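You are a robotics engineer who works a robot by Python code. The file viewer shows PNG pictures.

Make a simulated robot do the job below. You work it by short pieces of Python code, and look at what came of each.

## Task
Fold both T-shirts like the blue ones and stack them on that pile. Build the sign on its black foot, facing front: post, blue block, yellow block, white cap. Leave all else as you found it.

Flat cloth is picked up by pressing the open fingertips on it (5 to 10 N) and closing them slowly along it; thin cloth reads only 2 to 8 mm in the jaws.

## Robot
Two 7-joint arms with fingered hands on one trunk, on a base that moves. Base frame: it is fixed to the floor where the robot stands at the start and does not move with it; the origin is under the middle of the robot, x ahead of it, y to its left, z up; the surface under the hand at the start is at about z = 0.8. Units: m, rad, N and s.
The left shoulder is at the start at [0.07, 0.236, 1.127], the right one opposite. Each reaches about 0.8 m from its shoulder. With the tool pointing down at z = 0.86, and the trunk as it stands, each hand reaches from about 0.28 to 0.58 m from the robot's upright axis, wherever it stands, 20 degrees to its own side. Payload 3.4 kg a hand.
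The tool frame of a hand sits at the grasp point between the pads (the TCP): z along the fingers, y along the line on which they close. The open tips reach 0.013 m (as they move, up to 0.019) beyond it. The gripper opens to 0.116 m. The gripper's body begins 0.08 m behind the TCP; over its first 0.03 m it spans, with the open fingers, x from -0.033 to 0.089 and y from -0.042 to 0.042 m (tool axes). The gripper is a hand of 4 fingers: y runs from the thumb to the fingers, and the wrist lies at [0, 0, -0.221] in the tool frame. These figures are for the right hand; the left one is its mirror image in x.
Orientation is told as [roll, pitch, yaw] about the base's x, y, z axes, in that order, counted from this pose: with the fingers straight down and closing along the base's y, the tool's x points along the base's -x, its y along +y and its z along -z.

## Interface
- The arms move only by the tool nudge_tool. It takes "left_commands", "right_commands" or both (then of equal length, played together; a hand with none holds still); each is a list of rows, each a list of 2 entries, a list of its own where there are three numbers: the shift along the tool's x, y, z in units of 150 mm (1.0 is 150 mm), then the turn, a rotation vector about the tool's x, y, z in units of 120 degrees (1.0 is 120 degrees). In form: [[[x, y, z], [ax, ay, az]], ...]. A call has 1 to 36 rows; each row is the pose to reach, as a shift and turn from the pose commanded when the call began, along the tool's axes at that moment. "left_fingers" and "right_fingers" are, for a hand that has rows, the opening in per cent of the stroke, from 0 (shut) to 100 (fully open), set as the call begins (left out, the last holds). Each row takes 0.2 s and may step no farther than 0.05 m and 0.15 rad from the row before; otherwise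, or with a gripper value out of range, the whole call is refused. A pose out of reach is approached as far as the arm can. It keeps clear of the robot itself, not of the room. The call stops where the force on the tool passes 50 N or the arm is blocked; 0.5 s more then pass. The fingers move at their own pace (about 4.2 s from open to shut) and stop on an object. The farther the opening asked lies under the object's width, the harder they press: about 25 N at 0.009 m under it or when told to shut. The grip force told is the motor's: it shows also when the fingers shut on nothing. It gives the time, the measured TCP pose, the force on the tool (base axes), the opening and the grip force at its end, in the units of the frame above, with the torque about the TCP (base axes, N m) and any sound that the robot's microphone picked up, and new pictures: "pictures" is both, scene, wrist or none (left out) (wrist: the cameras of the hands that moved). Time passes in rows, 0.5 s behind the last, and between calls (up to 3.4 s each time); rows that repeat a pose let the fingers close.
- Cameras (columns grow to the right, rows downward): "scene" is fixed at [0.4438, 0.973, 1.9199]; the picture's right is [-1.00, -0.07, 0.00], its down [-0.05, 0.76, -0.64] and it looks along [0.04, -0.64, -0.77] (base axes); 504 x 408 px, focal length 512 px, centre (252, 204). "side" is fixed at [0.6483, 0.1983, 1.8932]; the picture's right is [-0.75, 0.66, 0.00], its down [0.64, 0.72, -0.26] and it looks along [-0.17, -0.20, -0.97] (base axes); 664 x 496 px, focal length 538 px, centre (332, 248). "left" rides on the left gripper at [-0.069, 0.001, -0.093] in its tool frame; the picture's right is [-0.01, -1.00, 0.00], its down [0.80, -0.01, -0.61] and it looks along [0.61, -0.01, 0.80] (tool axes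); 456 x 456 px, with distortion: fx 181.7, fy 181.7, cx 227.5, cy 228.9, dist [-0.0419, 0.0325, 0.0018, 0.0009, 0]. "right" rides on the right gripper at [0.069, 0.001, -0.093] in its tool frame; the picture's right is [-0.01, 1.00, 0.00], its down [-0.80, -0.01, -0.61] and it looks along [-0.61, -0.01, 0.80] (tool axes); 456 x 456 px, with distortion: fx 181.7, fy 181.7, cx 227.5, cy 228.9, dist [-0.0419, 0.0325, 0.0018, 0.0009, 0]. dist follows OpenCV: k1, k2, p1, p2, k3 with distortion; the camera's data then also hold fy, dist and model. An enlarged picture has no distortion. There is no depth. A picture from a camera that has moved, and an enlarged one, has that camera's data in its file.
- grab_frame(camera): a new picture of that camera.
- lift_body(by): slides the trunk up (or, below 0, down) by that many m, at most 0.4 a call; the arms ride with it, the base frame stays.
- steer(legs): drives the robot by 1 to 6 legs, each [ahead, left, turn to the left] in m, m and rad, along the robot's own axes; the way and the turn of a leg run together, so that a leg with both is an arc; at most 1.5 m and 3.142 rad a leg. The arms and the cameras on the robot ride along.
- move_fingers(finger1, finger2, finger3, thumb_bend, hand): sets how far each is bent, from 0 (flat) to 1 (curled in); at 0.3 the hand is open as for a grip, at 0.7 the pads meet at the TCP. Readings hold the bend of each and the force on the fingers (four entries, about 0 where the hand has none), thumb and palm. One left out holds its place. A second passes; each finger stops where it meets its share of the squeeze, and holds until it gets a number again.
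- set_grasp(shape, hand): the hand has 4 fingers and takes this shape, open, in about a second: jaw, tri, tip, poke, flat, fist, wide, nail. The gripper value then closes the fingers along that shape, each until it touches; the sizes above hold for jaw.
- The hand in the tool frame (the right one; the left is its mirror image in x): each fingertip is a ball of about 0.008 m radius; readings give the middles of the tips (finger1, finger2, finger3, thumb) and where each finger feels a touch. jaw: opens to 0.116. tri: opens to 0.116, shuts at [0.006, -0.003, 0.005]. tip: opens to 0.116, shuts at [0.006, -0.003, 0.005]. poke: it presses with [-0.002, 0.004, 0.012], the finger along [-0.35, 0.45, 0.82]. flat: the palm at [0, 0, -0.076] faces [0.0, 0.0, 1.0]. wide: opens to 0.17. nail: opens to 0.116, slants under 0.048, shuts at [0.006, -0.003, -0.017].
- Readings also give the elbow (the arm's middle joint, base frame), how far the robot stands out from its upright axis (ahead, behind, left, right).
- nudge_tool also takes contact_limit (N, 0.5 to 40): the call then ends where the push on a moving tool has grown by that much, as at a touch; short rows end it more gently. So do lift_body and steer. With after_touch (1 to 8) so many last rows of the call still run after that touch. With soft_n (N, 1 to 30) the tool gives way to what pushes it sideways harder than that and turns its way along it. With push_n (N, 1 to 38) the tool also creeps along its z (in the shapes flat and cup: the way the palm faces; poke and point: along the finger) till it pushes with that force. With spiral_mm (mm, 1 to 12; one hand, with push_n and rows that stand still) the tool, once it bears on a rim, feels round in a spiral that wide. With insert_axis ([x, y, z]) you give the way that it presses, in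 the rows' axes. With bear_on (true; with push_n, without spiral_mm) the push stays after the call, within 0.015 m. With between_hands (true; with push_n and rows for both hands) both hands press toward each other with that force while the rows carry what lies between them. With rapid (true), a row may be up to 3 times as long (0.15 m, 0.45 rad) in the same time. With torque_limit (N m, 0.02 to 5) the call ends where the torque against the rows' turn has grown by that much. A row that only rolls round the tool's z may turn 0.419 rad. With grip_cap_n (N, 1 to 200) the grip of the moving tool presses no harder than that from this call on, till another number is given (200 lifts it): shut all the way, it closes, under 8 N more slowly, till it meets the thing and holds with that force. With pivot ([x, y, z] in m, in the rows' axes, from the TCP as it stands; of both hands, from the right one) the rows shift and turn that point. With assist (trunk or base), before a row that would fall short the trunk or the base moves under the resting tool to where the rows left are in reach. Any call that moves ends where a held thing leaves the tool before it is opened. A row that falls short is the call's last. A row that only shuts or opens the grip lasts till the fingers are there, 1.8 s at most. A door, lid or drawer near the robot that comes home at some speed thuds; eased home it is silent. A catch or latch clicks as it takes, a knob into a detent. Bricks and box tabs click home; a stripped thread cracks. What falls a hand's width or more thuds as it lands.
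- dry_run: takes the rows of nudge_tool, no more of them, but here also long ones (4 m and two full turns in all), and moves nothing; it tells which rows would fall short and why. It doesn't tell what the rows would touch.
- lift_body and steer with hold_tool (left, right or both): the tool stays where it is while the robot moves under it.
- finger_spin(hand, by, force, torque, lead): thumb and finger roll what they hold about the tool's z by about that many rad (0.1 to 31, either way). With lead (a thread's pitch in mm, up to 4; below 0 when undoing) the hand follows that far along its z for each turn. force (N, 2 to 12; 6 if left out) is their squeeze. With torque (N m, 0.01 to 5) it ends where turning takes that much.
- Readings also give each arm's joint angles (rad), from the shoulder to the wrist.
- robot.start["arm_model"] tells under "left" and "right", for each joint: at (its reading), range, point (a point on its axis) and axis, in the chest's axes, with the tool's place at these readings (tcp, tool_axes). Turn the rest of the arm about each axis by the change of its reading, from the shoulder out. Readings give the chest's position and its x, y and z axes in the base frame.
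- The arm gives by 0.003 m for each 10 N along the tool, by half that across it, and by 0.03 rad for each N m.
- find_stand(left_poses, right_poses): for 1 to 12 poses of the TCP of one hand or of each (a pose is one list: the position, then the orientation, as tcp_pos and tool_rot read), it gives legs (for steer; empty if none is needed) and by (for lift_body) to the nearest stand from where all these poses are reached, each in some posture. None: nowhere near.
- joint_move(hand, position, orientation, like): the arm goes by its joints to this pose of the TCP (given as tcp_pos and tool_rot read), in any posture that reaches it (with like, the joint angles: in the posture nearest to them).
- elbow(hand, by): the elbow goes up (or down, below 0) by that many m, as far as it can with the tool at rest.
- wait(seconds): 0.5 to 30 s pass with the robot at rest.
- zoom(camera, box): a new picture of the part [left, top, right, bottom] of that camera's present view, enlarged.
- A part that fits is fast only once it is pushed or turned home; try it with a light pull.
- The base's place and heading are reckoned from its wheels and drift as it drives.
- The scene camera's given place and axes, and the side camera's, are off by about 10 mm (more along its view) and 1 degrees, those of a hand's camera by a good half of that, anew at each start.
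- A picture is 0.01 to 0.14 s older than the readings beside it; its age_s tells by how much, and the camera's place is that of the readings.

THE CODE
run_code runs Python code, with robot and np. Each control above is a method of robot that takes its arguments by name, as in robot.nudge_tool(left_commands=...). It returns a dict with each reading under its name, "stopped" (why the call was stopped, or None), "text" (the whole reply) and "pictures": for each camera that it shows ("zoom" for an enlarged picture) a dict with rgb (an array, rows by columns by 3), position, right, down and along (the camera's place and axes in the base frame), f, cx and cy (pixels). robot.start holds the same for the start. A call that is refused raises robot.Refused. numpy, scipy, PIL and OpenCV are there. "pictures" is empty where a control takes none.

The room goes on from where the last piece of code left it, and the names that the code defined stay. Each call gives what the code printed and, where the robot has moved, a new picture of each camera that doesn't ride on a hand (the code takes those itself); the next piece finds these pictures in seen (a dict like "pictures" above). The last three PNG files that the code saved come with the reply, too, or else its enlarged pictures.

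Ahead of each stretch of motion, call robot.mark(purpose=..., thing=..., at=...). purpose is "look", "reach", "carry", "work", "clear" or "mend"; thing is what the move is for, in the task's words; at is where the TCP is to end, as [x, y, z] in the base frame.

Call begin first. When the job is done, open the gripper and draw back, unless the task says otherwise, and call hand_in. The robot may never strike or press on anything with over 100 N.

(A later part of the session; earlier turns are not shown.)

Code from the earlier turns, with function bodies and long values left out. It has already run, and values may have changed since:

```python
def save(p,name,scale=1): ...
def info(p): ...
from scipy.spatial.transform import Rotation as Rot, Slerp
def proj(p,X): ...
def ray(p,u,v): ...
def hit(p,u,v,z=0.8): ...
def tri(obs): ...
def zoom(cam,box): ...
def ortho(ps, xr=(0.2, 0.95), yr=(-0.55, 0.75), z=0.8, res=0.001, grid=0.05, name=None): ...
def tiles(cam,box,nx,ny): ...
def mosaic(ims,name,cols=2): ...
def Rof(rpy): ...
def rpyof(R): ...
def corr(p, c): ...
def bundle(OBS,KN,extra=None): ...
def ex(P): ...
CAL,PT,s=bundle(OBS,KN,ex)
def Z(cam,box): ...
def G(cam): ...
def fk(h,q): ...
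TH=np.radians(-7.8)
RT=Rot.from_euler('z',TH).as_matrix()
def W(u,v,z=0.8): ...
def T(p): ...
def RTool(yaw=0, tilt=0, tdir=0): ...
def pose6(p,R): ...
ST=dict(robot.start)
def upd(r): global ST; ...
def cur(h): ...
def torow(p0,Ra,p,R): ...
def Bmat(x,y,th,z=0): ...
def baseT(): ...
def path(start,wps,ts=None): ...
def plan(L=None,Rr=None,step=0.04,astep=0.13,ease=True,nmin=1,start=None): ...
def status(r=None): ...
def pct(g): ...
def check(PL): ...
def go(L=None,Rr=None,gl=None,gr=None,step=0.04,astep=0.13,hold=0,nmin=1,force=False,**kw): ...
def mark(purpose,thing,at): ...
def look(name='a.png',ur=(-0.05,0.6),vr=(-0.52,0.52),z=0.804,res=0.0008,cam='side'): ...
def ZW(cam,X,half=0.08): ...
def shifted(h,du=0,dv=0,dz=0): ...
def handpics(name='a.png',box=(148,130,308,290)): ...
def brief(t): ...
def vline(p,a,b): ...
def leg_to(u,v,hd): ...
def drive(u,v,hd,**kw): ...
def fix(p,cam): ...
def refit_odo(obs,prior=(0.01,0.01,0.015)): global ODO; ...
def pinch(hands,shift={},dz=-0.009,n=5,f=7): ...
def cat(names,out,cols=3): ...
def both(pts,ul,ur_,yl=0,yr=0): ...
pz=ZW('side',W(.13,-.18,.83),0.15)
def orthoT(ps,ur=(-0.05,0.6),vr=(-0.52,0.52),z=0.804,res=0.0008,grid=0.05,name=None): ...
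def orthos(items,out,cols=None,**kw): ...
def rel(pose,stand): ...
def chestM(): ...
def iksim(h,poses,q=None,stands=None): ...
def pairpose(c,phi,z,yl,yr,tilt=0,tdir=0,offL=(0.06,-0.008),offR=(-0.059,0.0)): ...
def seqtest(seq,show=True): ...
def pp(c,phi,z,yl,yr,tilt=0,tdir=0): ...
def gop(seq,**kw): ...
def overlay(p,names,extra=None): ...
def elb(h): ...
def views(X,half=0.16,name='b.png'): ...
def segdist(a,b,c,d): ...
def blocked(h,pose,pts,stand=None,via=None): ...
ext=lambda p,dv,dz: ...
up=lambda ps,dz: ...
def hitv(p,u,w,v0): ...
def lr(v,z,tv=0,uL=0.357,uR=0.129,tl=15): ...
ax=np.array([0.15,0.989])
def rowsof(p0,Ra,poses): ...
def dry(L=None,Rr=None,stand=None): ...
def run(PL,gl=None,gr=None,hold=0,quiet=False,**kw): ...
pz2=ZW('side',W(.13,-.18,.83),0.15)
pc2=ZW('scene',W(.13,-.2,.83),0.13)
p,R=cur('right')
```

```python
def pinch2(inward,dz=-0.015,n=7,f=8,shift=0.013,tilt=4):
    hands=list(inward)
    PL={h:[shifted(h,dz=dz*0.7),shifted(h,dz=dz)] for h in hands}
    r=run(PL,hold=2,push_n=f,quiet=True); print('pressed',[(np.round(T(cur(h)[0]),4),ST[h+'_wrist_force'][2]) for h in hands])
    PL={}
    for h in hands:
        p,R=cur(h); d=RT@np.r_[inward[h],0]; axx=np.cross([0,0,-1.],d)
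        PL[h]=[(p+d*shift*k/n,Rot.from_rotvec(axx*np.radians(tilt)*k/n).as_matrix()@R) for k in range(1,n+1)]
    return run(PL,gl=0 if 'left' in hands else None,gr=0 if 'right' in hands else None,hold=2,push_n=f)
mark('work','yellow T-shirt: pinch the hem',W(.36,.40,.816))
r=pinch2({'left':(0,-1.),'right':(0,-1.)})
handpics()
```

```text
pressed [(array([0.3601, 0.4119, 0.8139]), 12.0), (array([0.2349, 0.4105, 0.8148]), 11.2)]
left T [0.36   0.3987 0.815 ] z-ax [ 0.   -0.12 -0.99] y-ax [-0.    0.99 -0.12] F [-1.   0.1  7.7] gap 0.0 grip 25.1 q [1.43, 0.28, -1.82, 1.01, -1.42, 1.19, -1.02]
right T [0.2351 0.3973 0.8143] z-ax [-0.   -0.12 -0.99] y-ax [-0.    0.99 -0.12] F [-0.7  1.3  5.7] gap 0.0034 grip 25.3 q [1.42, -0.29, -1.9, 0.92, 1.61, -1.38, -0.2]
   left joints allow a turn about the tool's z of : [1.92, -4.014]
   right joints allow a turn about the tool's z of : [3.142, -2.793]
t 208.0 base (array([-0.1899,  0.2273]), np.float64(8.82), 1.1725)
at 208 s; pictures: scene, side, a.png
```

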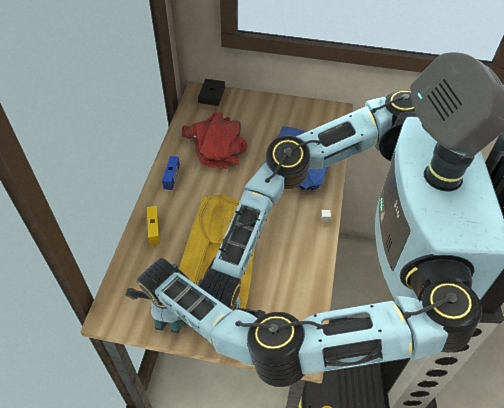

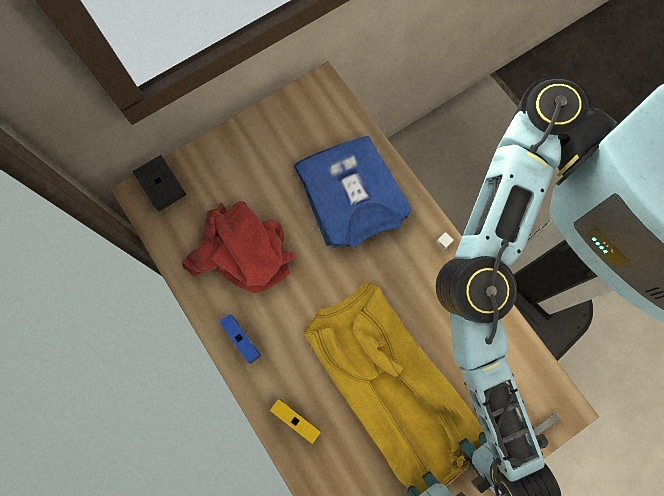

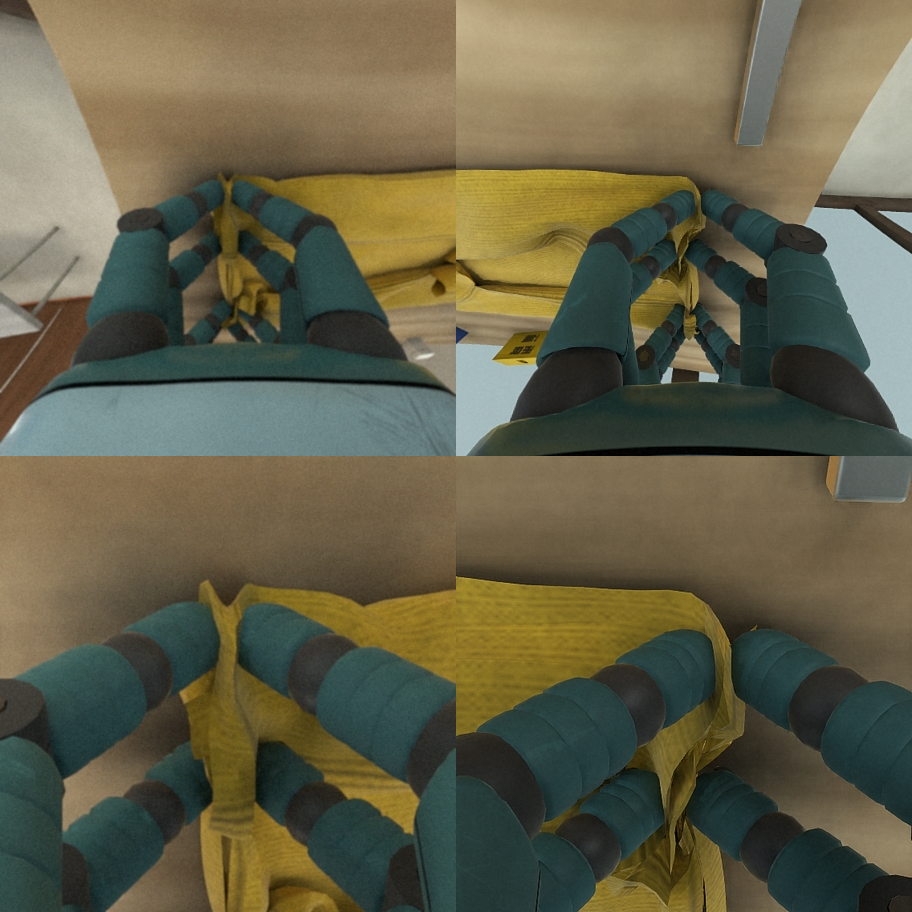

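```python
OL=(0.0625,0); OR=(-0.0625,0)
def cand(Sa,Sb):
    return [(pp((.297,.24),0,.925,0,0),Sa),(pp((.297,.063),0,.833,0,0,8,90),Sa),(pp((.295,.04),0,.813,-10,10,10,90),Sa),(pp((.27,.06),0,1.04,0,0),Sb),(pp((.17,-.12),-7,1.05,-7,-7,20,-97),Sb),(pp((.123,-.28),-7,1.02,-7,-7,38,-97),Sb),(pp((.133,-.19),-7,.93,-7,-7,32,-97),Sb),(pp((.142,-.105),-7,.86,-7,-7,18,-97),Sb),(pp((.146,-.07),-7,.86,-7,-7,8,-97),Sb)]
for Sa,Sb in [((-0.19,0.05,-10,1.17),(-0.19,0.05,-10,1.3)),((-0.19,0.06,-18,1.17),(-0.19,0.06,-18,1.3)),((-0.2,0.04,-14,1.17),(-0.2,0.04,-14,1.27))]:
    print('==',Sa,Sb); seqtest(cand(Sa,Sb))
```

```text
== (-0.19, 0.05, -10, 1.17) (-0.19, 0.05, -10, 1.3)
right hand would fall short: row 1, 2 (row 1: the arm would meet the robot's body; short by 0.14 m and 0.244 rad
1 L [ 1.75  0.95 -1.88  1.62 -1.47  1.41 -0.75] [0.13 0.44 1.19] R [ 1.5  -1.02 -2.19 -0.03  2.14 -1.54 -0.75] [ 0.03 -0.    1.17]
2 L [ 1.53  0.27 -1.92  1.17 -1.53  1.35 -0.49] [0.19 0.27 1.15] R [ 0.8  -1.16 -2.27 -1.04  1.94 -1.4  -1.56] [-0.07  0.05  1.1 ]
3 L [ 1.48  0.15 -1.93  1.02 -1.54  1.36 -0.67] [0.19 0.24 1.14] R [ 0.77 -1.12 -2.25 -1.09  2.   -1.38 -1.84] [-0.07  0.05  1.09]
4 L [ 1.67  0.47 -1.82  1.49 -1.46  1.37 -0.4 ] [0.19 0.32 1.32] R [ 0.83 -1.34 -2.37 -1.16  1.74 -1.57 -1.5 ] [-0.1   0.07  1.26]
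5 L [ 1.58  0.2  -1.71  1.53 -1.49  1.09 -0.2 ] [0.19 0.25 1.3 ] R [ 0.62 -1.66 -2.3  -1.76  1.18 -1.3  -1.66] [-0.16  0.08  1.33]
6 L [ 1.37 -0.19 -1.68  1.13 -1.57  0.77 -0.24] [0.16 0.15 1.24] R [ 0.54 -1.44 -2.2  -1.98  1.17 -0.96 -1.86] [-0.13  0.08  1.28]
7 L [ 1.29  0.03 -1.83  1.33 -1.67  0.7  -0.21] [0.17 0.21 1.22] R [ 0.39 -1.45 -2.1  -1.72  1.11 -0.87 -1.5 ] [-0.13  0.08  1.29]
8 L [ 1.28  0.1  -1.96  1.35 -1.72  0.8  -0.19] [0.17 0.22 1.21] R [ 0.36 -1.38 -2.03 -1.52  1.34 -0.81 -1.5 ] [-0.12  0.07  1.27]
9 L [ 1.34  0.08 -2.01  1.37 -1.71  0.95 -0.15] [0.18 0.22 1.23] R [ 0.39 -1.4  -2.01 -1.55  1.58 -0.82 -1.68] [-0.12  0.08  1.28]
== (-0.19, 0.06, -18, 1.17) (-0.19, 0.06, -18, 1.3)
right hand would fall short: row 1, 2 (row 1: the arm would meet the robot's body; short by 0.19 m and 0.367 rad
1 L [ 1.78  1.19 -1.9   1.77 -1.52  1.43 -0.69] [0.14 0.46 1.19] R [ 1.78 -1.14 -3.22  0.29  3.39 -1.38 -0.77] [-0.01 -0.    1.1 ]
2 L [ 1.56  0.5  -1.93  1.36 -1.56  1.34 -0.38] [0.22 0.29 1.16] R [ 2.22 -0.84 -2.89  1.27  3.69 -0.73 -1.45] [ 0.01 -0.04  1.26]
3 L [ 1.51  0.37 -1.94  1.24 -1.56  1.34 -0.55] [0.22 0.25 1.14] R [ 2.14 -0.74 -2.88  1.33  3.64 -0.63 -1.69] [ 0.03 -0.06  1.25]
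4 L [ 1.69  0.68 -1.85  1.65 -1.49  1.37 -0.31] [0.21 0.34 1.32] R [ 2.65 -0.88 -2.68  1.42  3.68 -0.89 -1.35] [-0.04 -0.01  1.43]
5 L [ 1.6   0.37 -1.73  1.67 -1.53  1.07 -0.09] [0.22 0.25 1.3 ] R [ 3.06 -0.82 -2.53  2.04  3.58 -0.74 -1.35] [-0.1   0.    1.47]
6 L [ 1.4  -0.01 -1.71  1.29 -1.65  0.74 -0.07] [0.19 0.15 1.25] R [ 2.82 -1.04 -2.82  2.26  3.56 -0.45 -1.48] [-0.06  0.02  1.42]
7 L [ 1.32  0.19 -1.85  1.47 -1.77  0.67 -0.04] [0.2  0.21 1.23] R [ 2.66 -1.2  -2.73  2.02  3.68 -0.48 -1.3 ] [-0.06  0.04  1.37]
8 L [ 1.3   0.25 -1.98  1.48 -1.8   0.77 -0.04] [0.21 0.22 1.22] R [ 2.3  -1.18 -2.89  1.83  3.83 -0.38 -1.36] [-0.03  0.03  1.35]
9 L [ 1.36  0.24 -2.02  1.5  -1.77  0.93 -0.02] [0.21 0.22 1.23] R [ 2.25 -0.98 -2.83  1.86  3.85 -0.24 -1.49] [-0.   -0.01  1.37]
== (-0.2, 0.04, -14, 1.17) (-0.2, 0.04, -14, 1.27)
right hand would fall short: row 1, 2 (row 1: the arm would meet the robot's body; short by 0.185 m and 0.332 rad
1 L [ 1.76  1.08 -1.88  1.65 -1.49  1.42 -0.77] [0.12 0.44 1.19] R [ 1.72 -1.09 -3.31  0.26  3.39 -1.37 -0.73] [-0.03  0.01  1.21]
2 L [ 1.55  0.42 -1.92  1.26 -1.54  1.34 -0.47] [0.2  0.27 1.15] R [ 2.19 -0.84 -2.94  1.25  3.72 -0.74 -1.42] [ 0.01 -0.04  1.25]
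3 L [ 1.5   0.29 -1.93  1.13 -1.55  1.35 -0.64] [0.19 0.24 1.14] R [ 2.13 -0.74 -2.92  1.32  3.68 -0.64 -1.67] [ 0.03 -0.07  1.25]
4 L [ 1.73  0.62 -1.81  1.57 -1.44  1.43 -0.4 ] [0.18 0.33 1.3 ] R [ 2.7  -0.86 -2.71  1.4   3.7  -0.97 -1.31] [-0.05 -0.02  1.41]
5 L [ 1.64  0.34 -1.69  1.63 -1.45  1.13 -0.18] [0.2  0.25 1.29] R [ 3.14 -0.79 -2.54  2.04  3.59 -0.85 -1.33] [-0.12 -0.01  1.45]
6 L [ 1.45 -0.03 -1.67  1.3  -1.57  0.79 -0.15] [0.18 0.15 1.24] R [ 2.99 -0.99 -2.75  2.31  3.54 -0.56 -1.46] [-0.09  0.01  1.41]
7 L [ 1.38  0.19 -1.82  1.49 -1.67  0.72 -0.13] [0.19 0.21 1.21] R [ 2.83 -1.14 -2.62  2.07  3.67 -0.56 -1.28] [-0.08  0.03  1.36]
8 L [ 1.37  0.25 -1.96  1.52 -1.72  0.82 -0.12] [0.19 0.23 1.21] R [ 2.52 -1.14 -2.74  1.89  3.86 -0.45 -1.34] [-0.05  0.02  1.34]
9 L [ 1.42  0.24 -2.    1.53 -1.7   0.97 -0.09] [0.19 0.23 1.22] R [ 2.42 -0.97 -2.73  1.91  3.9  -0.31 -1.47] [-0.02 -0.01  1.36]
at 208 s; pictures: scene, side
```

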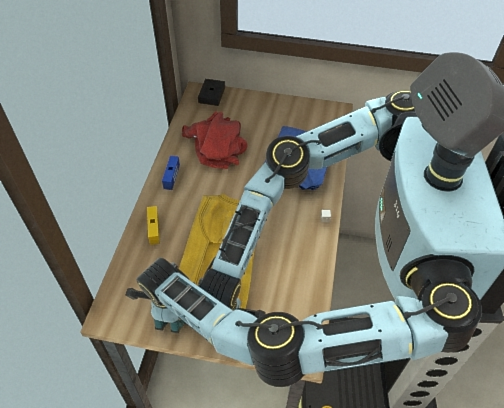

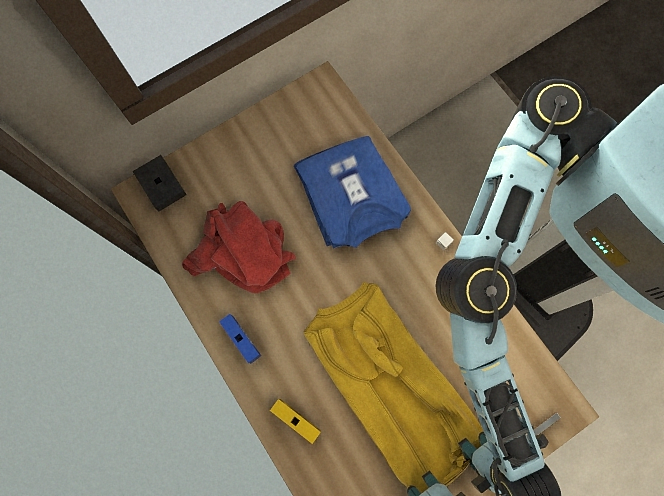

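```python
def ride(pose,S_from,S_to):
    a=W(S_from[0],S_from[1],0); b=W(S_to[0],S_to[1],0)
    M=Bmat(b[0],b[1],TH+np.radians(S_to[2]),S_to[3])@np.linalg.inv(Bmat(a[0],a[1],TH+np.radians(S_from[2]),S_from[3]))
    return (M[:3,:3]@pose[0]+M[:3,3],M[:3,:3]@pose[1])
def stand(): b=baseT(); return (float(b[0][0]),float(b[0][1]),float(b[1]),float(b[2]))
S0_=stand(); Sa=(-0.16,0.12,-5,1.1725)
top=pp((.297,.35),3,.895,3,3); print([np.round(T(ride(p,S0_,Sa)[0]),3) for p in top])
for Sb in [(-0.2,0.06,-15,1.3),(-0.21,0.05,-10,1.33)]:
    seqtest([(top,S0_),(pp((.297,.063),0,.833,0,0,8,90),Sa),(pp((.295,.04),0,.813,-10,10,10,90),Sa),(pp((.29,.07),0,1.05,0,0),Sa[:3]+(Sb[3],)),(pp((.17,-.12),-7,1.05,-7,-7,20,-97),Sb),(pp((.123,-.28),-7,1.02,-7,-7,38,-97),Sb),(pp((.133,-.19),-7,.93,-7,-7,32,-97),Sb),(pp((.142,-.105),-7,.86,-7,-7,18,-97),Sb),(pp((.146,-.07),-7,.86,-7,-7,8,-97),Sb)])
```

```text
[array([0.404, 0.111, 0.895]), array([0.281, 0.135, 0.895])]
every row is in reach
1 L [ 1.59  0.15 -1.82  1.02 -1.42  1.37 -0.81] [0.11 0.52 1.17] R [ 1.61  0.08 -1.79  1.44  1.64 -1.36 -0.12] [0.18 0.05 1.18]
2 L [ 1.49 -0.1  -1.92  0.89 -1.48  1.38 -0.49] [0.19 0.27 1.14] R [ 1.53  0.45 -1.9   1.83  1.48 -1.11 -0.26] [ 0.13 -0.24  1.15]
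3 L [ 1.4  -0.27 -1.94  0.61 -1.49  1.4  -0.74] [0.17 0.23 1.12] R [ 1.5   0.53 -1.93  1.86  1.44 -1.04 -0.49] [ 0.12 -0.26  1.14]
4 L [ 1.66  0.13 -1.8   1.22 -1.41  1.4  -0.42] [0.2  0.33 1.32] R [ 1.71  0.37 -1.8   1.86  1.65 -1.37 -0.19] [ 0.14 -0.22  1.33]
5 L [ 1.6   0.29 -1.74  1.56 -1.48  1.07 -0.17] [0.2  0.25 1.31] R [ 1.81  0.33 -1.91  2.05  1.64 -1.59 -0.04] [ 0.04 -0.32  1.35]
6 L [ 1.39 -0.1  -1.7   1.17 -1.57  0.74 -0.2 ] [0.17 0.15 1.25] R [ 1.88  0.61 -2.26  2.27  1.37 -1.69 -0.09] [-0.01 -0.38  1.35]
7 L [ 1.32  0.11 -1.85  1.37 -1.67  0.67 -0.16] [0.18 0.2  1.23] R [ 1.59  0.31 -2.21  2.03  1.32 -1.56  0.07] [ 0.05 -0.31  1.29]
8 L [ 1.31  0.17 -1.98  1.39 -1.72  0.77 -0.14] [0.18 0.22 1.22] R [ 1.39  0.19 -2.17  1.84  1.22 -1.34  0.08] [ 0.05 -0.28  1.24]
9 L [ 1.36  0.16 -2.02  1.4  -1.7   0.92 -0.11] [0.19 0.22 1.23] R [ 1.37  0.23 -2.12  1.87  1.19 -1.22  0.07] [ 0.05 -0.29  1.23]
every row is in reach
1 L [ 1.59  0.15 -1.82  1.02 -1.42  1.37 -0.81] [0.11 0.52 1.17] R [ 1.61  0.08 -1.79  1.44  1.64 -1.36 -0.12] [0.18 0.05 1.18]
2 L [ 1.49 -0.1  -1.92  0.89 -1.48  1.38 -0.49] [0.19 0.27 1.14] R [ 1.53  0.45 -1.9   1.83  1.48 -1.11 -0.26] [ 0.13 -0.24  1.15]
3 L [ 1.4  -0.27 -1.94  0.61 -1.49  1.4  -0.74] [0.17 0.23 1.12] R [ 1.5   0.53 -1.93  1.86  1.44 -1.04 -0.49] [ 0.12 -0.26  1.14]
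4 L [ 1.61  0.12 -1.83  1.2  -1.44  1.35 -0.42] [0.2  0.33 1.34] R [ 1.66  0.35 -1.84  1.85  1.59 -1.32 -0.18] [ 0.14 -0.21  1.35]
5 L [ 1.53  0.17 -1.75  1.43 -1.48  1.05 -0.29] [0.17 0.24 1.32] R [ 1.75  0.38 -1.97  2.06  1.58 -1.55  0.02] [ 0.06 -0.32  1.37]
6 L [ 1.3  -0.23 -1.69  0.98 -1.51  0.75 -0.39] [0.13 0.14 1.26] R [ 1.82  0.64 -2.32  2.26  1.32 -1.65 -0.01] [ 0.02 -0.38  1.37]
7 L [ 1.22 -0.01 -1.83  1.17 -1.6   0.68 -0.38] [0.14 0.2  1.23] R [ 1.52  0.34 -2.25  1.98  1.28 -1.52  0.12] [ 0.06 -0.31  1.3 ]
8 L [ 1.21  0.05 -1.97  1.17 -1.66  0.77 -0.34] [0.14 0.21 1.22] R [ 1.33  0.21 -2.2   1.77  1.18 -1.3   0.12] [ 0.07 -0.27  1.25]
9 L [ 1.26  0.03 -2.02  1.19 -1.67  0.91 -0.27] [0.15 0.21 1.24] R [ 1.31  0.25 -2.16  1.8   1.14 -1.17  0.12] [ 0.06 -0.28  1.25]
at 208 s; pictures: scene, side
```

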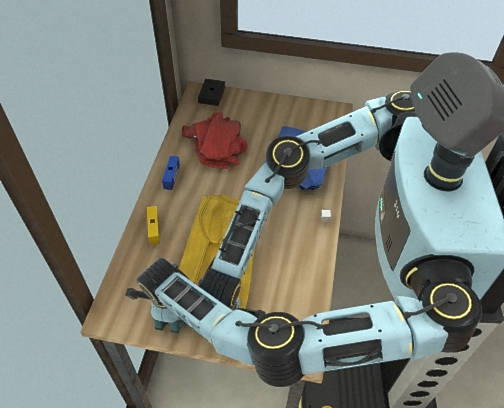

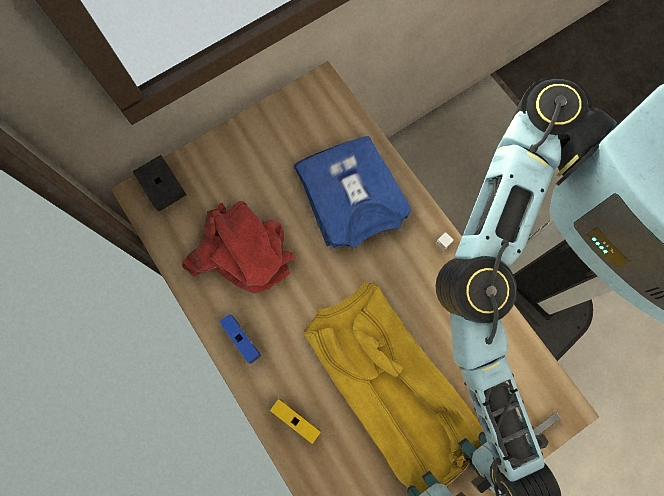

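```python
mark('work','yellow T-shirt: fold the hem to the collar',W(.36,.063,.833))
mid=pp((.297,.245),0,.925,0,0,2,-90)
print(dry([mid[0]],[mid[1]],Sa))
r=gop([pp((.2975,.385),0,.853,0,0,6,-90),pp((.297,.325),0,.905,0,0,4,-90),mid],step=0.025,quiet=True)
drive(*Sa[:3],hold_tool='both')
handpics()
```

```text
every row is in reach
leg [ 0.026 -0.109 -0.241]
left T [0.3587 0.2444 0.9214] z-ax [-0.   -0.03 -1.  ] y-ax [ 0.01  1.   -0.03] F [-0.7 -0.1  0. ] gap 0.0 grip 24.6 q [1.72, 0.72, -1.85, 1.64, -1.45, 1.36, -0.58]
right T [0.2337 0.2452 0.923 ] z-ax [ 0.   -0.04 -1.  ] y-ax [ 0.01  1.   -0.04] F [-0.1 -0.8 -0.2] gap 0.0032 grip 25.1 q [1.63, -0.3, -1.71, 1.2, 1.66, -1.48, -0.16]
t 214.4 base (array([-0.1586,  0.1187]), np.float64(-5.56), 1.1712)
at 215 s; pictures: scene, side, a.png
```

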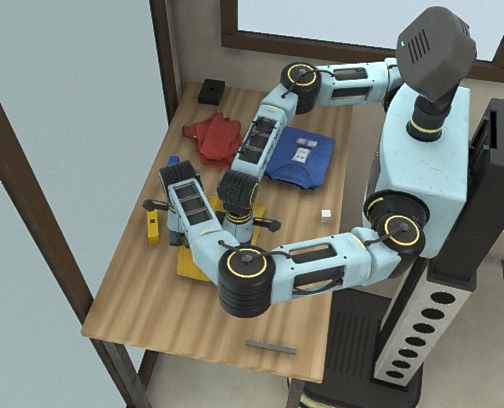

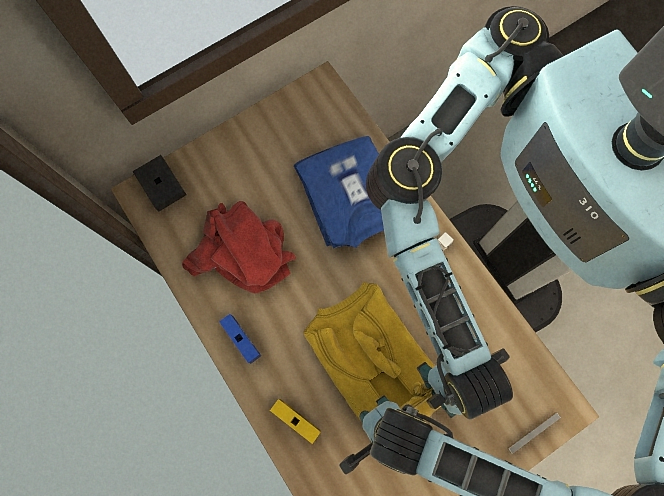

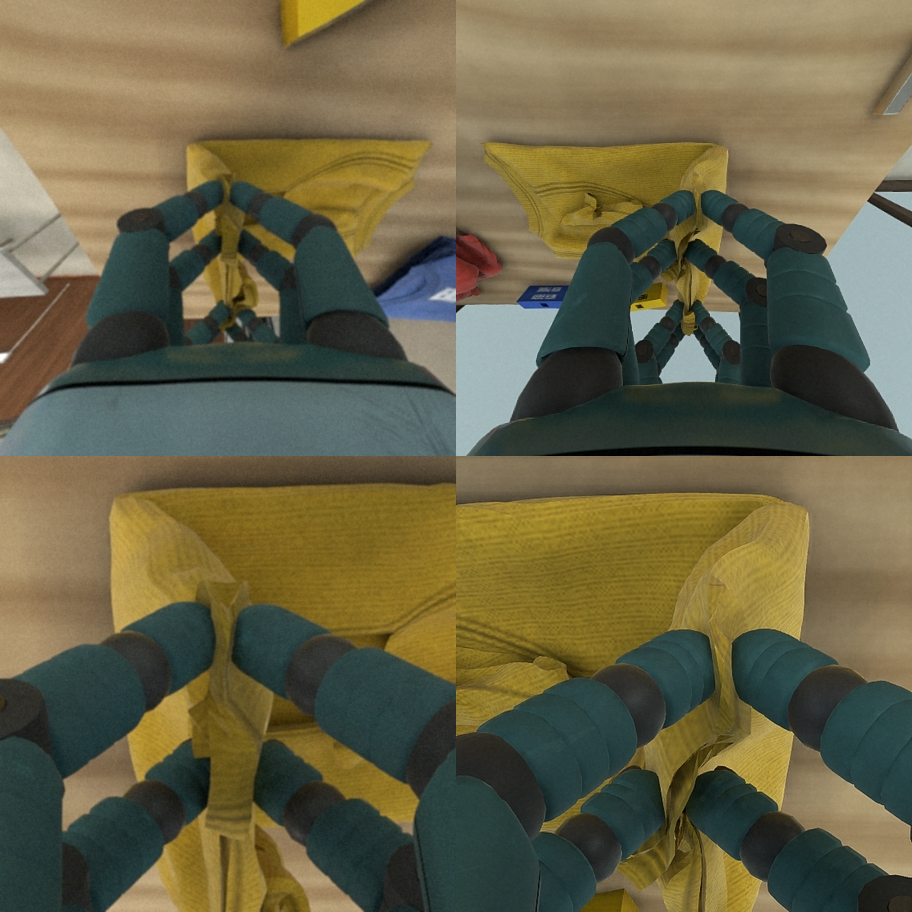

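```python
a=Z('left',[356,100,456,200]); b=Z('right',[0,100,100,200]); c=ZW('right',PT['b_hole'],0.07); d=Z('left',[250,0,370,120])
mosaic([overlay(p,PT) for p in (a,b,c,d)],'a.png')
print(T(hit(G('left'),431,142,0.808)),T(hit(G('right'),28,143,0.808)))
```

```text
[0.3858092  0.01808357 0.808     ] [0.20674547 0.02270836 0.808     ]
at 216 s; pictures: a.png
```

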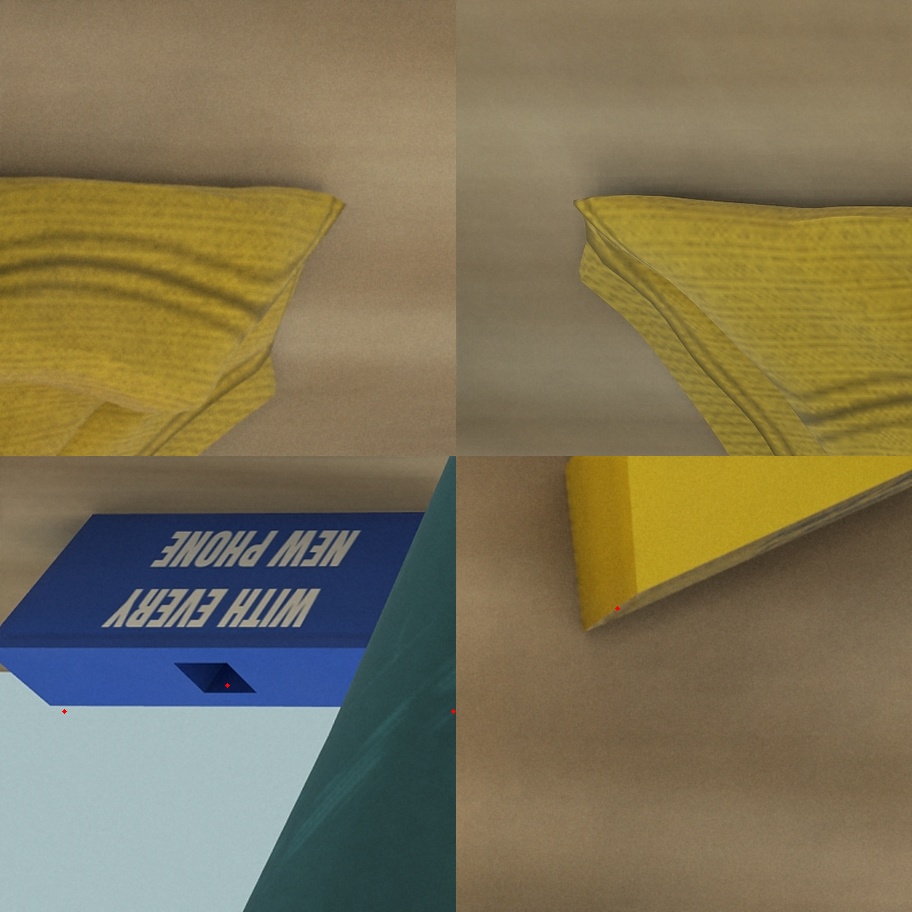

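```python
refit_odo([(c,216,222,PT['b_hole']),(c,50,249,PT['b_fr']),(d,181,137,PT['y_nl'])])
OL=(0.062,0); OR=(-0.062,0)
r=gop([pp((.297,.15),0,.9,0,0,3,90),pp((.297,.085),0,.858,0,0,7,90),pp((.297,.066),0,.834,0,0,9,90)],step=0.022,quiet=True)
mark('clear','yellow T-shirt',W(.36,.03,.85))
a_=pp((.297,.055),0,.834,0,0,7,90); b_=pp((.297,.035),0,.836,0,0,4,90); c_=pp((.297,.03),0,.856,0,0,4,90)
PL=plan([a_[0]],[a_[1]],step=0.003,ease=False); P2=plan([b_[0],c_[0]],[b_[1],c_[1]],step=0.01,start={'left':a_[0],'right':a_[1]})
PL={h:PL[h]+P2[h] for h in PL}; t=check(PL); print(t); assert 'every' in t
r=run(PL,gl=0.042,gr=0.042)
handpics()
orthos([Z('left',[60,100,330,370]),Z('right',[130,100,400,370]),ZW('side',W(.29,.12),0.15)],'b.png',ur=(0.17,0.43),vr=(-0.04,0.24),z=0.808,res=0.00055,grid=0.02)
```

```text
drift [-0.0028 -0.0007  0.0122] res px [-3.5  4.6 -2.3  3.  -4.3 -0.1]
every row is in reach
left T [0.3591 0.0299 0.8553] z-ax [ 0.01  0.08 -1.  ] y-ax [0.   1.   0.08] F [-1.2  0.1 -0.9] gap 0.0409 grip 0.1 q [1.51, -0.13, -1.85, 0.87, -1.49, 1.39, -0.5]
right T [0.2351 0.0298 0.8553] z-ax [-0.    0.07 -1.  ] y-ax [-0.    1.    0.07] F [ 0.4 -0.1 -0.2] gap 0.043 grip 0.0 q [1.56, 0.52, -1.86, 1.9, 1.49, -1.23, -0.27]
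   left joints allow a turn about the tool's z of : [2.443, -3.491]
   right joints allow a turn about the tool's z of : [3.316, -2.618]
t 221.0 base (array([-0.1597,  0.1138]), np.float64(-4.86), 1.172)
at 221 s; pictures: scene, side, a.png, b.png
```

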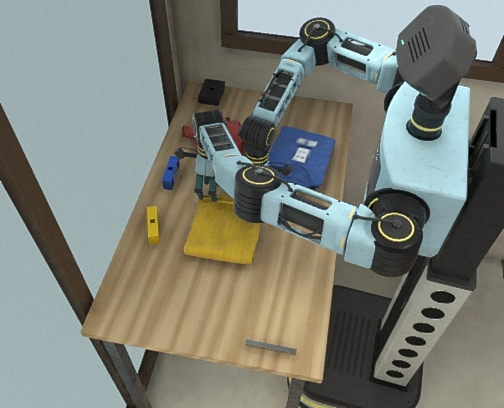

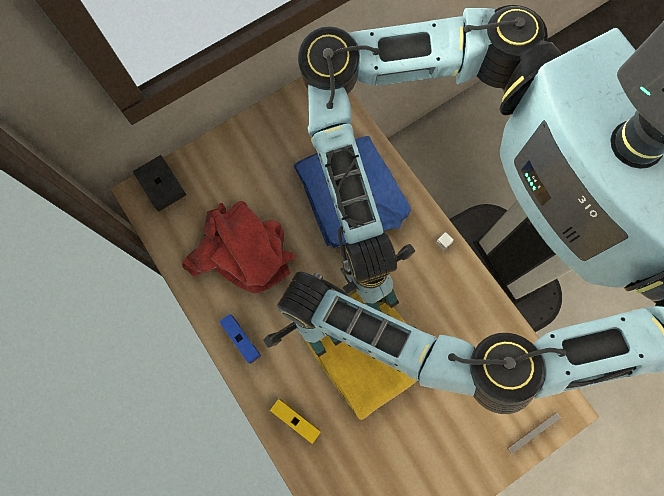

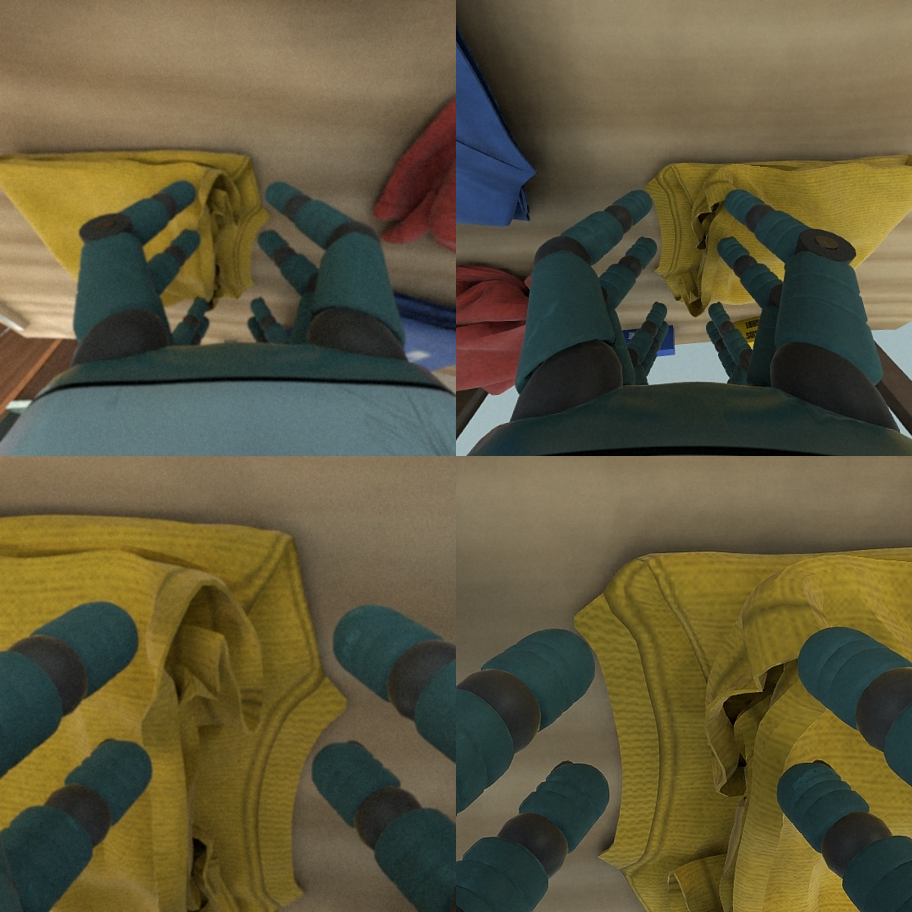

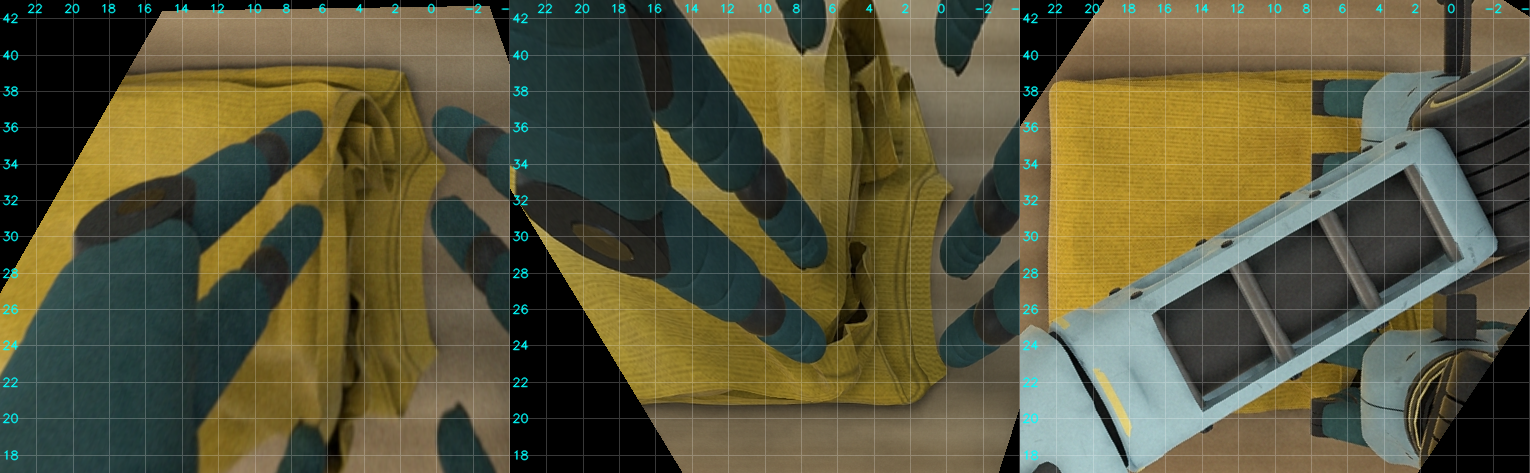

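```python
mark('reach','yellow T-shirt: collar end of the packet',W(.361,.027,.816))
r=go([(W(.361,.027,.834),RTool(10,3,100))],[(W(.236,.029,.834),RTool(-5,3,85))],gl=0.052,gr=0.052,step=0.012,nmin=3,quiet=True)
im=[Z('left',[138,120,318,300])['rgb'],Z('right',[138,120,318,300])['rgb']]
mark('work','yellow T-shirt: pinch the collar end',W(.357,.046,.816))
r=pinch2({'left':(-0.174,0.985),'right':(0.087,0.996)},dz=-0.016,n=9,shift=0.02,tilt=7)
mosaic(im+[Z('left',[138,120,318,300])['rgb'],Z('right',[138,120,318,300])['rgb']],'a.png')
```

```text
pressed [(array([0.3609, 0.0272, 0.8162]), 10.3), (array([0.2362, 0.0297, 0.8188]), 7.0)]
left T [0.3571 0.0465 0.8163] z-ax [-0.04  0.16 -0.99] y-ax [-0.17  0.97  0.17] F [-1.9  0.4  6.3] gap 0.0032 grip 24.8 q [1.41, -0.23, -1.9, 0.64, -1.5, 1.43, -0.42]
right T [0.2381 0.0498 0.8179] z-ax [ 0.02  0.18 -0.98] y-ax [0.09 0.98 0.18] F [ 1.3 -0.5  6.4] gap 0.0013 grip 25.2 q [1.45, 0.52, -1.86, 1.85, 1.39, -1.09, -0.19]
   left joints allow a turn about the tool's z of : [2.443, -3.316]
   right joints allow a turn about the tool's z of : [3.316, -2.793]
t 227.0 base (array([-0.1597,  0.1138]), np.float64(-4.75), 1.1721)
at 228 s; pictures: scene, side, a.png
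```

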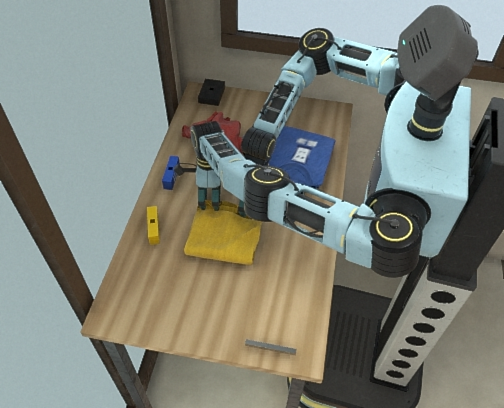

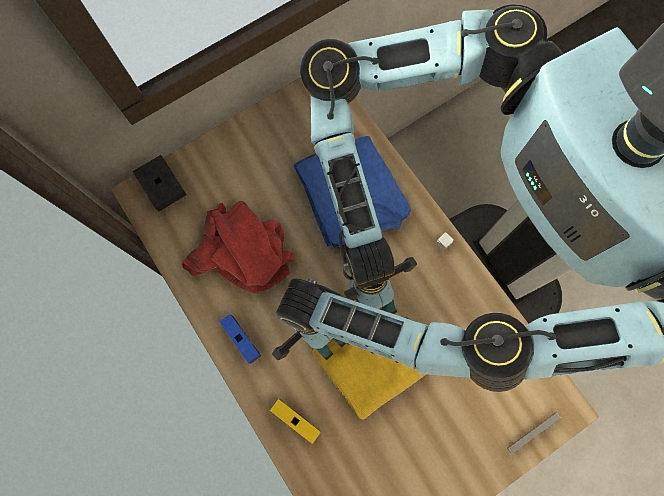

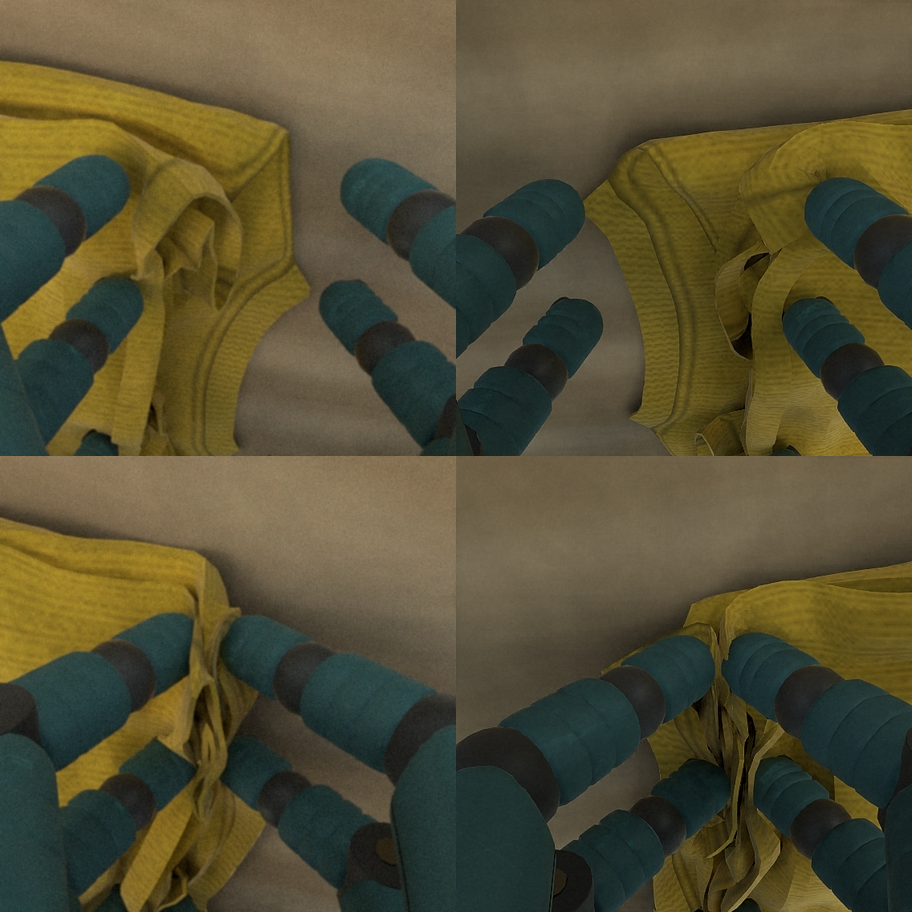

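```python
mark('carry','yellow T-shirt: onto the blue pile',W(.2,-.11,.86))
OL=(0.0585,-0.0015); OR=(-0.0585,0.0015)
r=gop([pp((.2975,.055),0,.85,9,-5,8,90),pp((.2975,.075),0,.92,6,-4,3,90)],step=0.02)
handpics()
mosaic([Z('left',[170,200,300,350])['rgb'],Z('right',[160,200,290,350])['rgb'],ZW('side',W(.29,.08,.88),0.12)['rgb']],'b.png',3)
```

```text
left T [0.3559 0.0737 0.9185] z-ax [ 0.    0.06 -1.  ] y-ax [-0.11  0.99  0.06] F [-1.5 -0.4 -0.3] gap 0.0032 grip 25.0 q [1.64, 0.11, -1.78, 1.19, -1.45, 1.45, -0.31]
right T [0.2394 0.0767 0.9176] z-ax [ 0.    0.05 -1.  ] y-ax [0.06 1.   0.05] F [ 0.4  0.1 -0.5] gap 0.0008 grip 24.7 q [1.64, 0.37, -1.74, 1.83, 1.6, -1.37, -0.14]
   left joints allow a turn about the tool's z of : [2.618, -3.316]
   right joints allow a turn about the tool's z of : [3.142, -2.793]
t 230.0 base (array([-0.1597,  0.1138]), np.float64(-4.86), 1.1725)
at 230 s; pictures: scene, side, a.png, b.png
```

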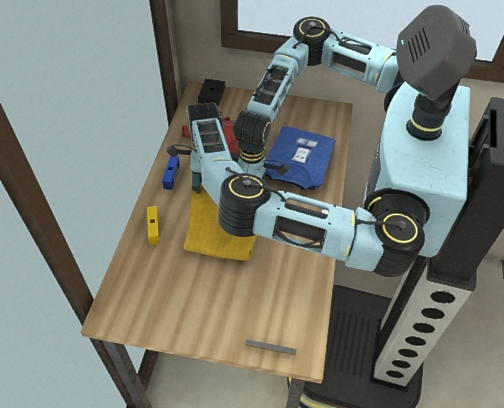

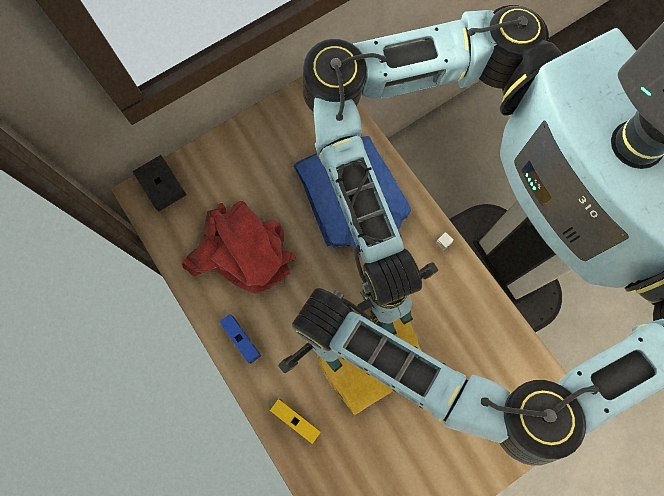

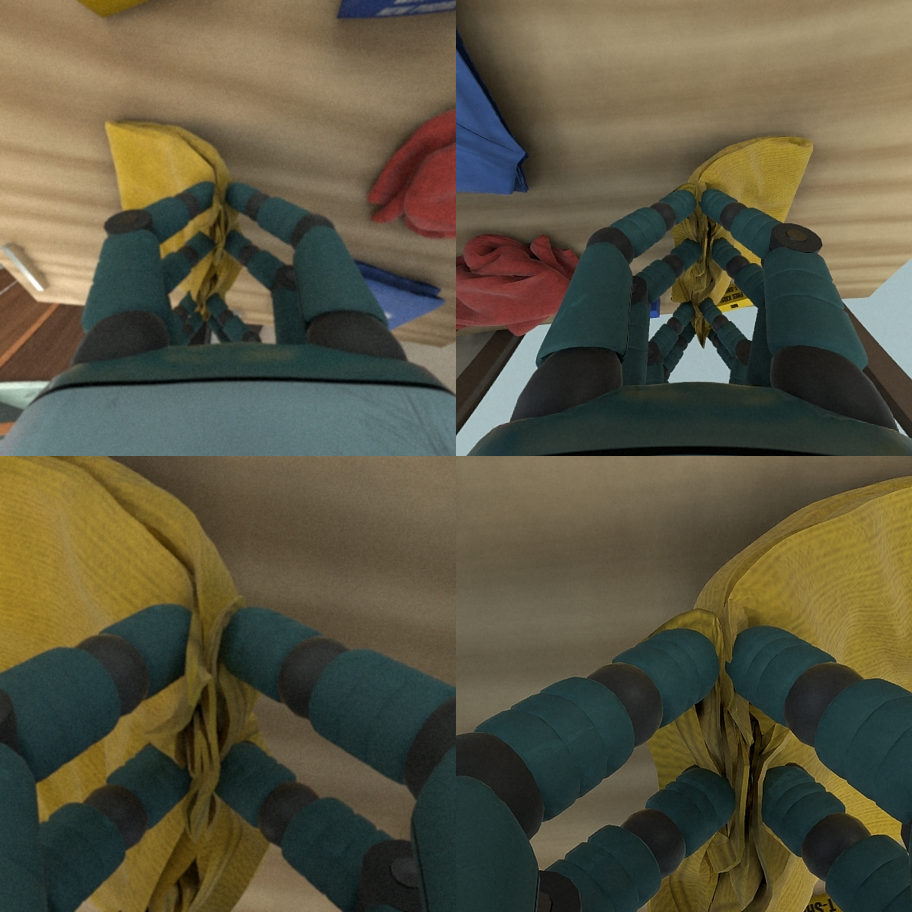

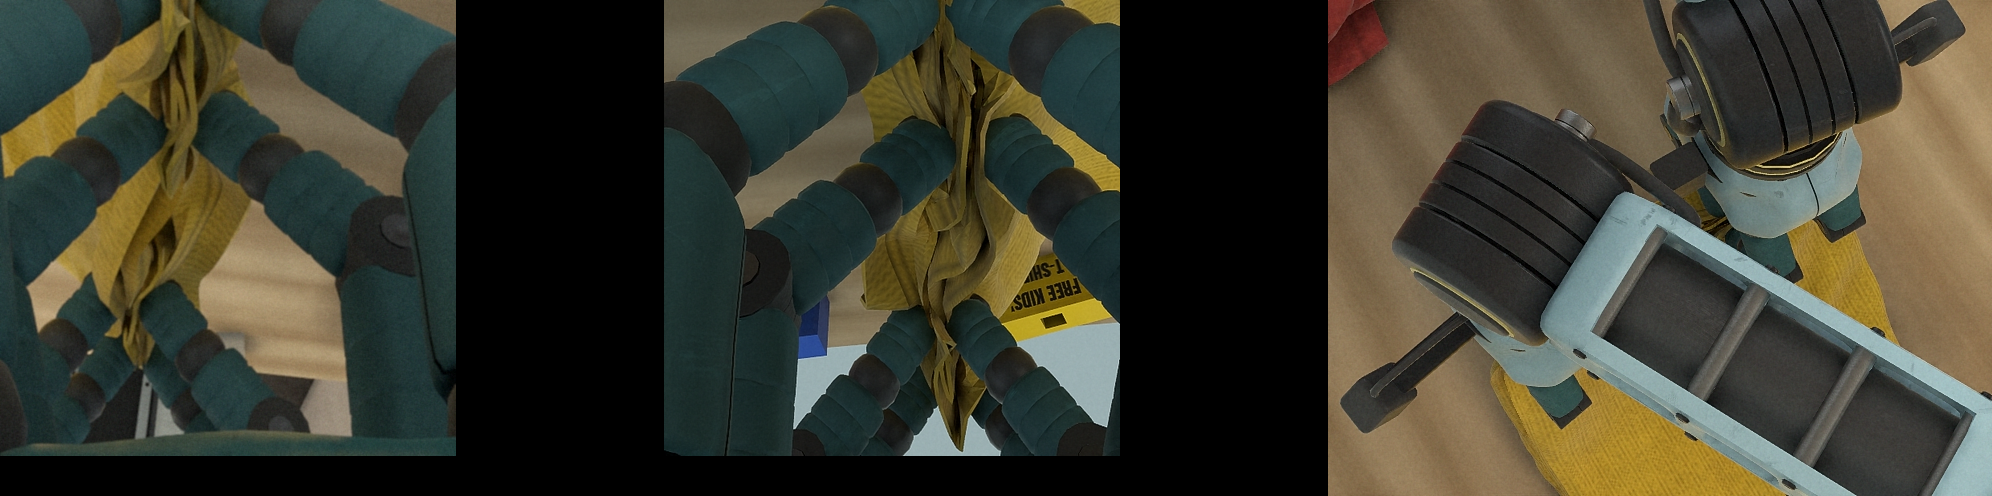

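```python
upd(robot.lift_body(by=0.145))
drive(-0.205,0.055,-12)
seq=[pp((.17,-.14),-7,1.055,-5,-8,18,-97),pp((.123,-.268),-7,1.028,-7,-7,36,-97)]
PL=plan([s[0] for s in seq],[s[1] for s in seq],step=0.022,astep=0.08); t=check(PL); print(t)
print([np.round(x[1],2).tolist() for x in iksim('right',PL['right'][::2]+[PL['right'][-1]])])
V=views(W(.25,-.04,.95),0.16)
```

```text
leg [-0.036 -0.065 -0.125]
left T [ 0.3015 -0.0495  1.0625] z-ax [ 0.01  0.05 -1.  ] y-ax [0.01 1.   0.05] F [-1.8  0.1  0.4] gap 0.0032 grip 25.0 q [1.64, 0.11, -1.78, 1.2, -1.46, 1.46, -0.31]
right T [ 0.1863 -0.032   1.0621] z-ax [ 0.    0.05 -1.  ] y-ax [0.19 0.98 0.05] F [-0.2 -0.  -0.6] gap 0.0008 grip 24.4 q [1.64, 0.37, -1.73, 1.83, 1.61, -1.37, -0.14]
t 234.4 base (array([-0.2057,  0.0551]), np.float64(-11.97), 1.3171)
every row is in reach
[[0.06, -0.32, 1.33], [0.05, -0.33, 1.34], [0.04, -0.34, 1.35], [0.04, -0.35, 1.35], [0.03, -0.36, 1.35], [0.02, -0.38, 1.35], [0.01, -0.39, 1.35], [0.0, -0.39, 1.35]]
at 236 s; pictures: scene, side, b.png
```

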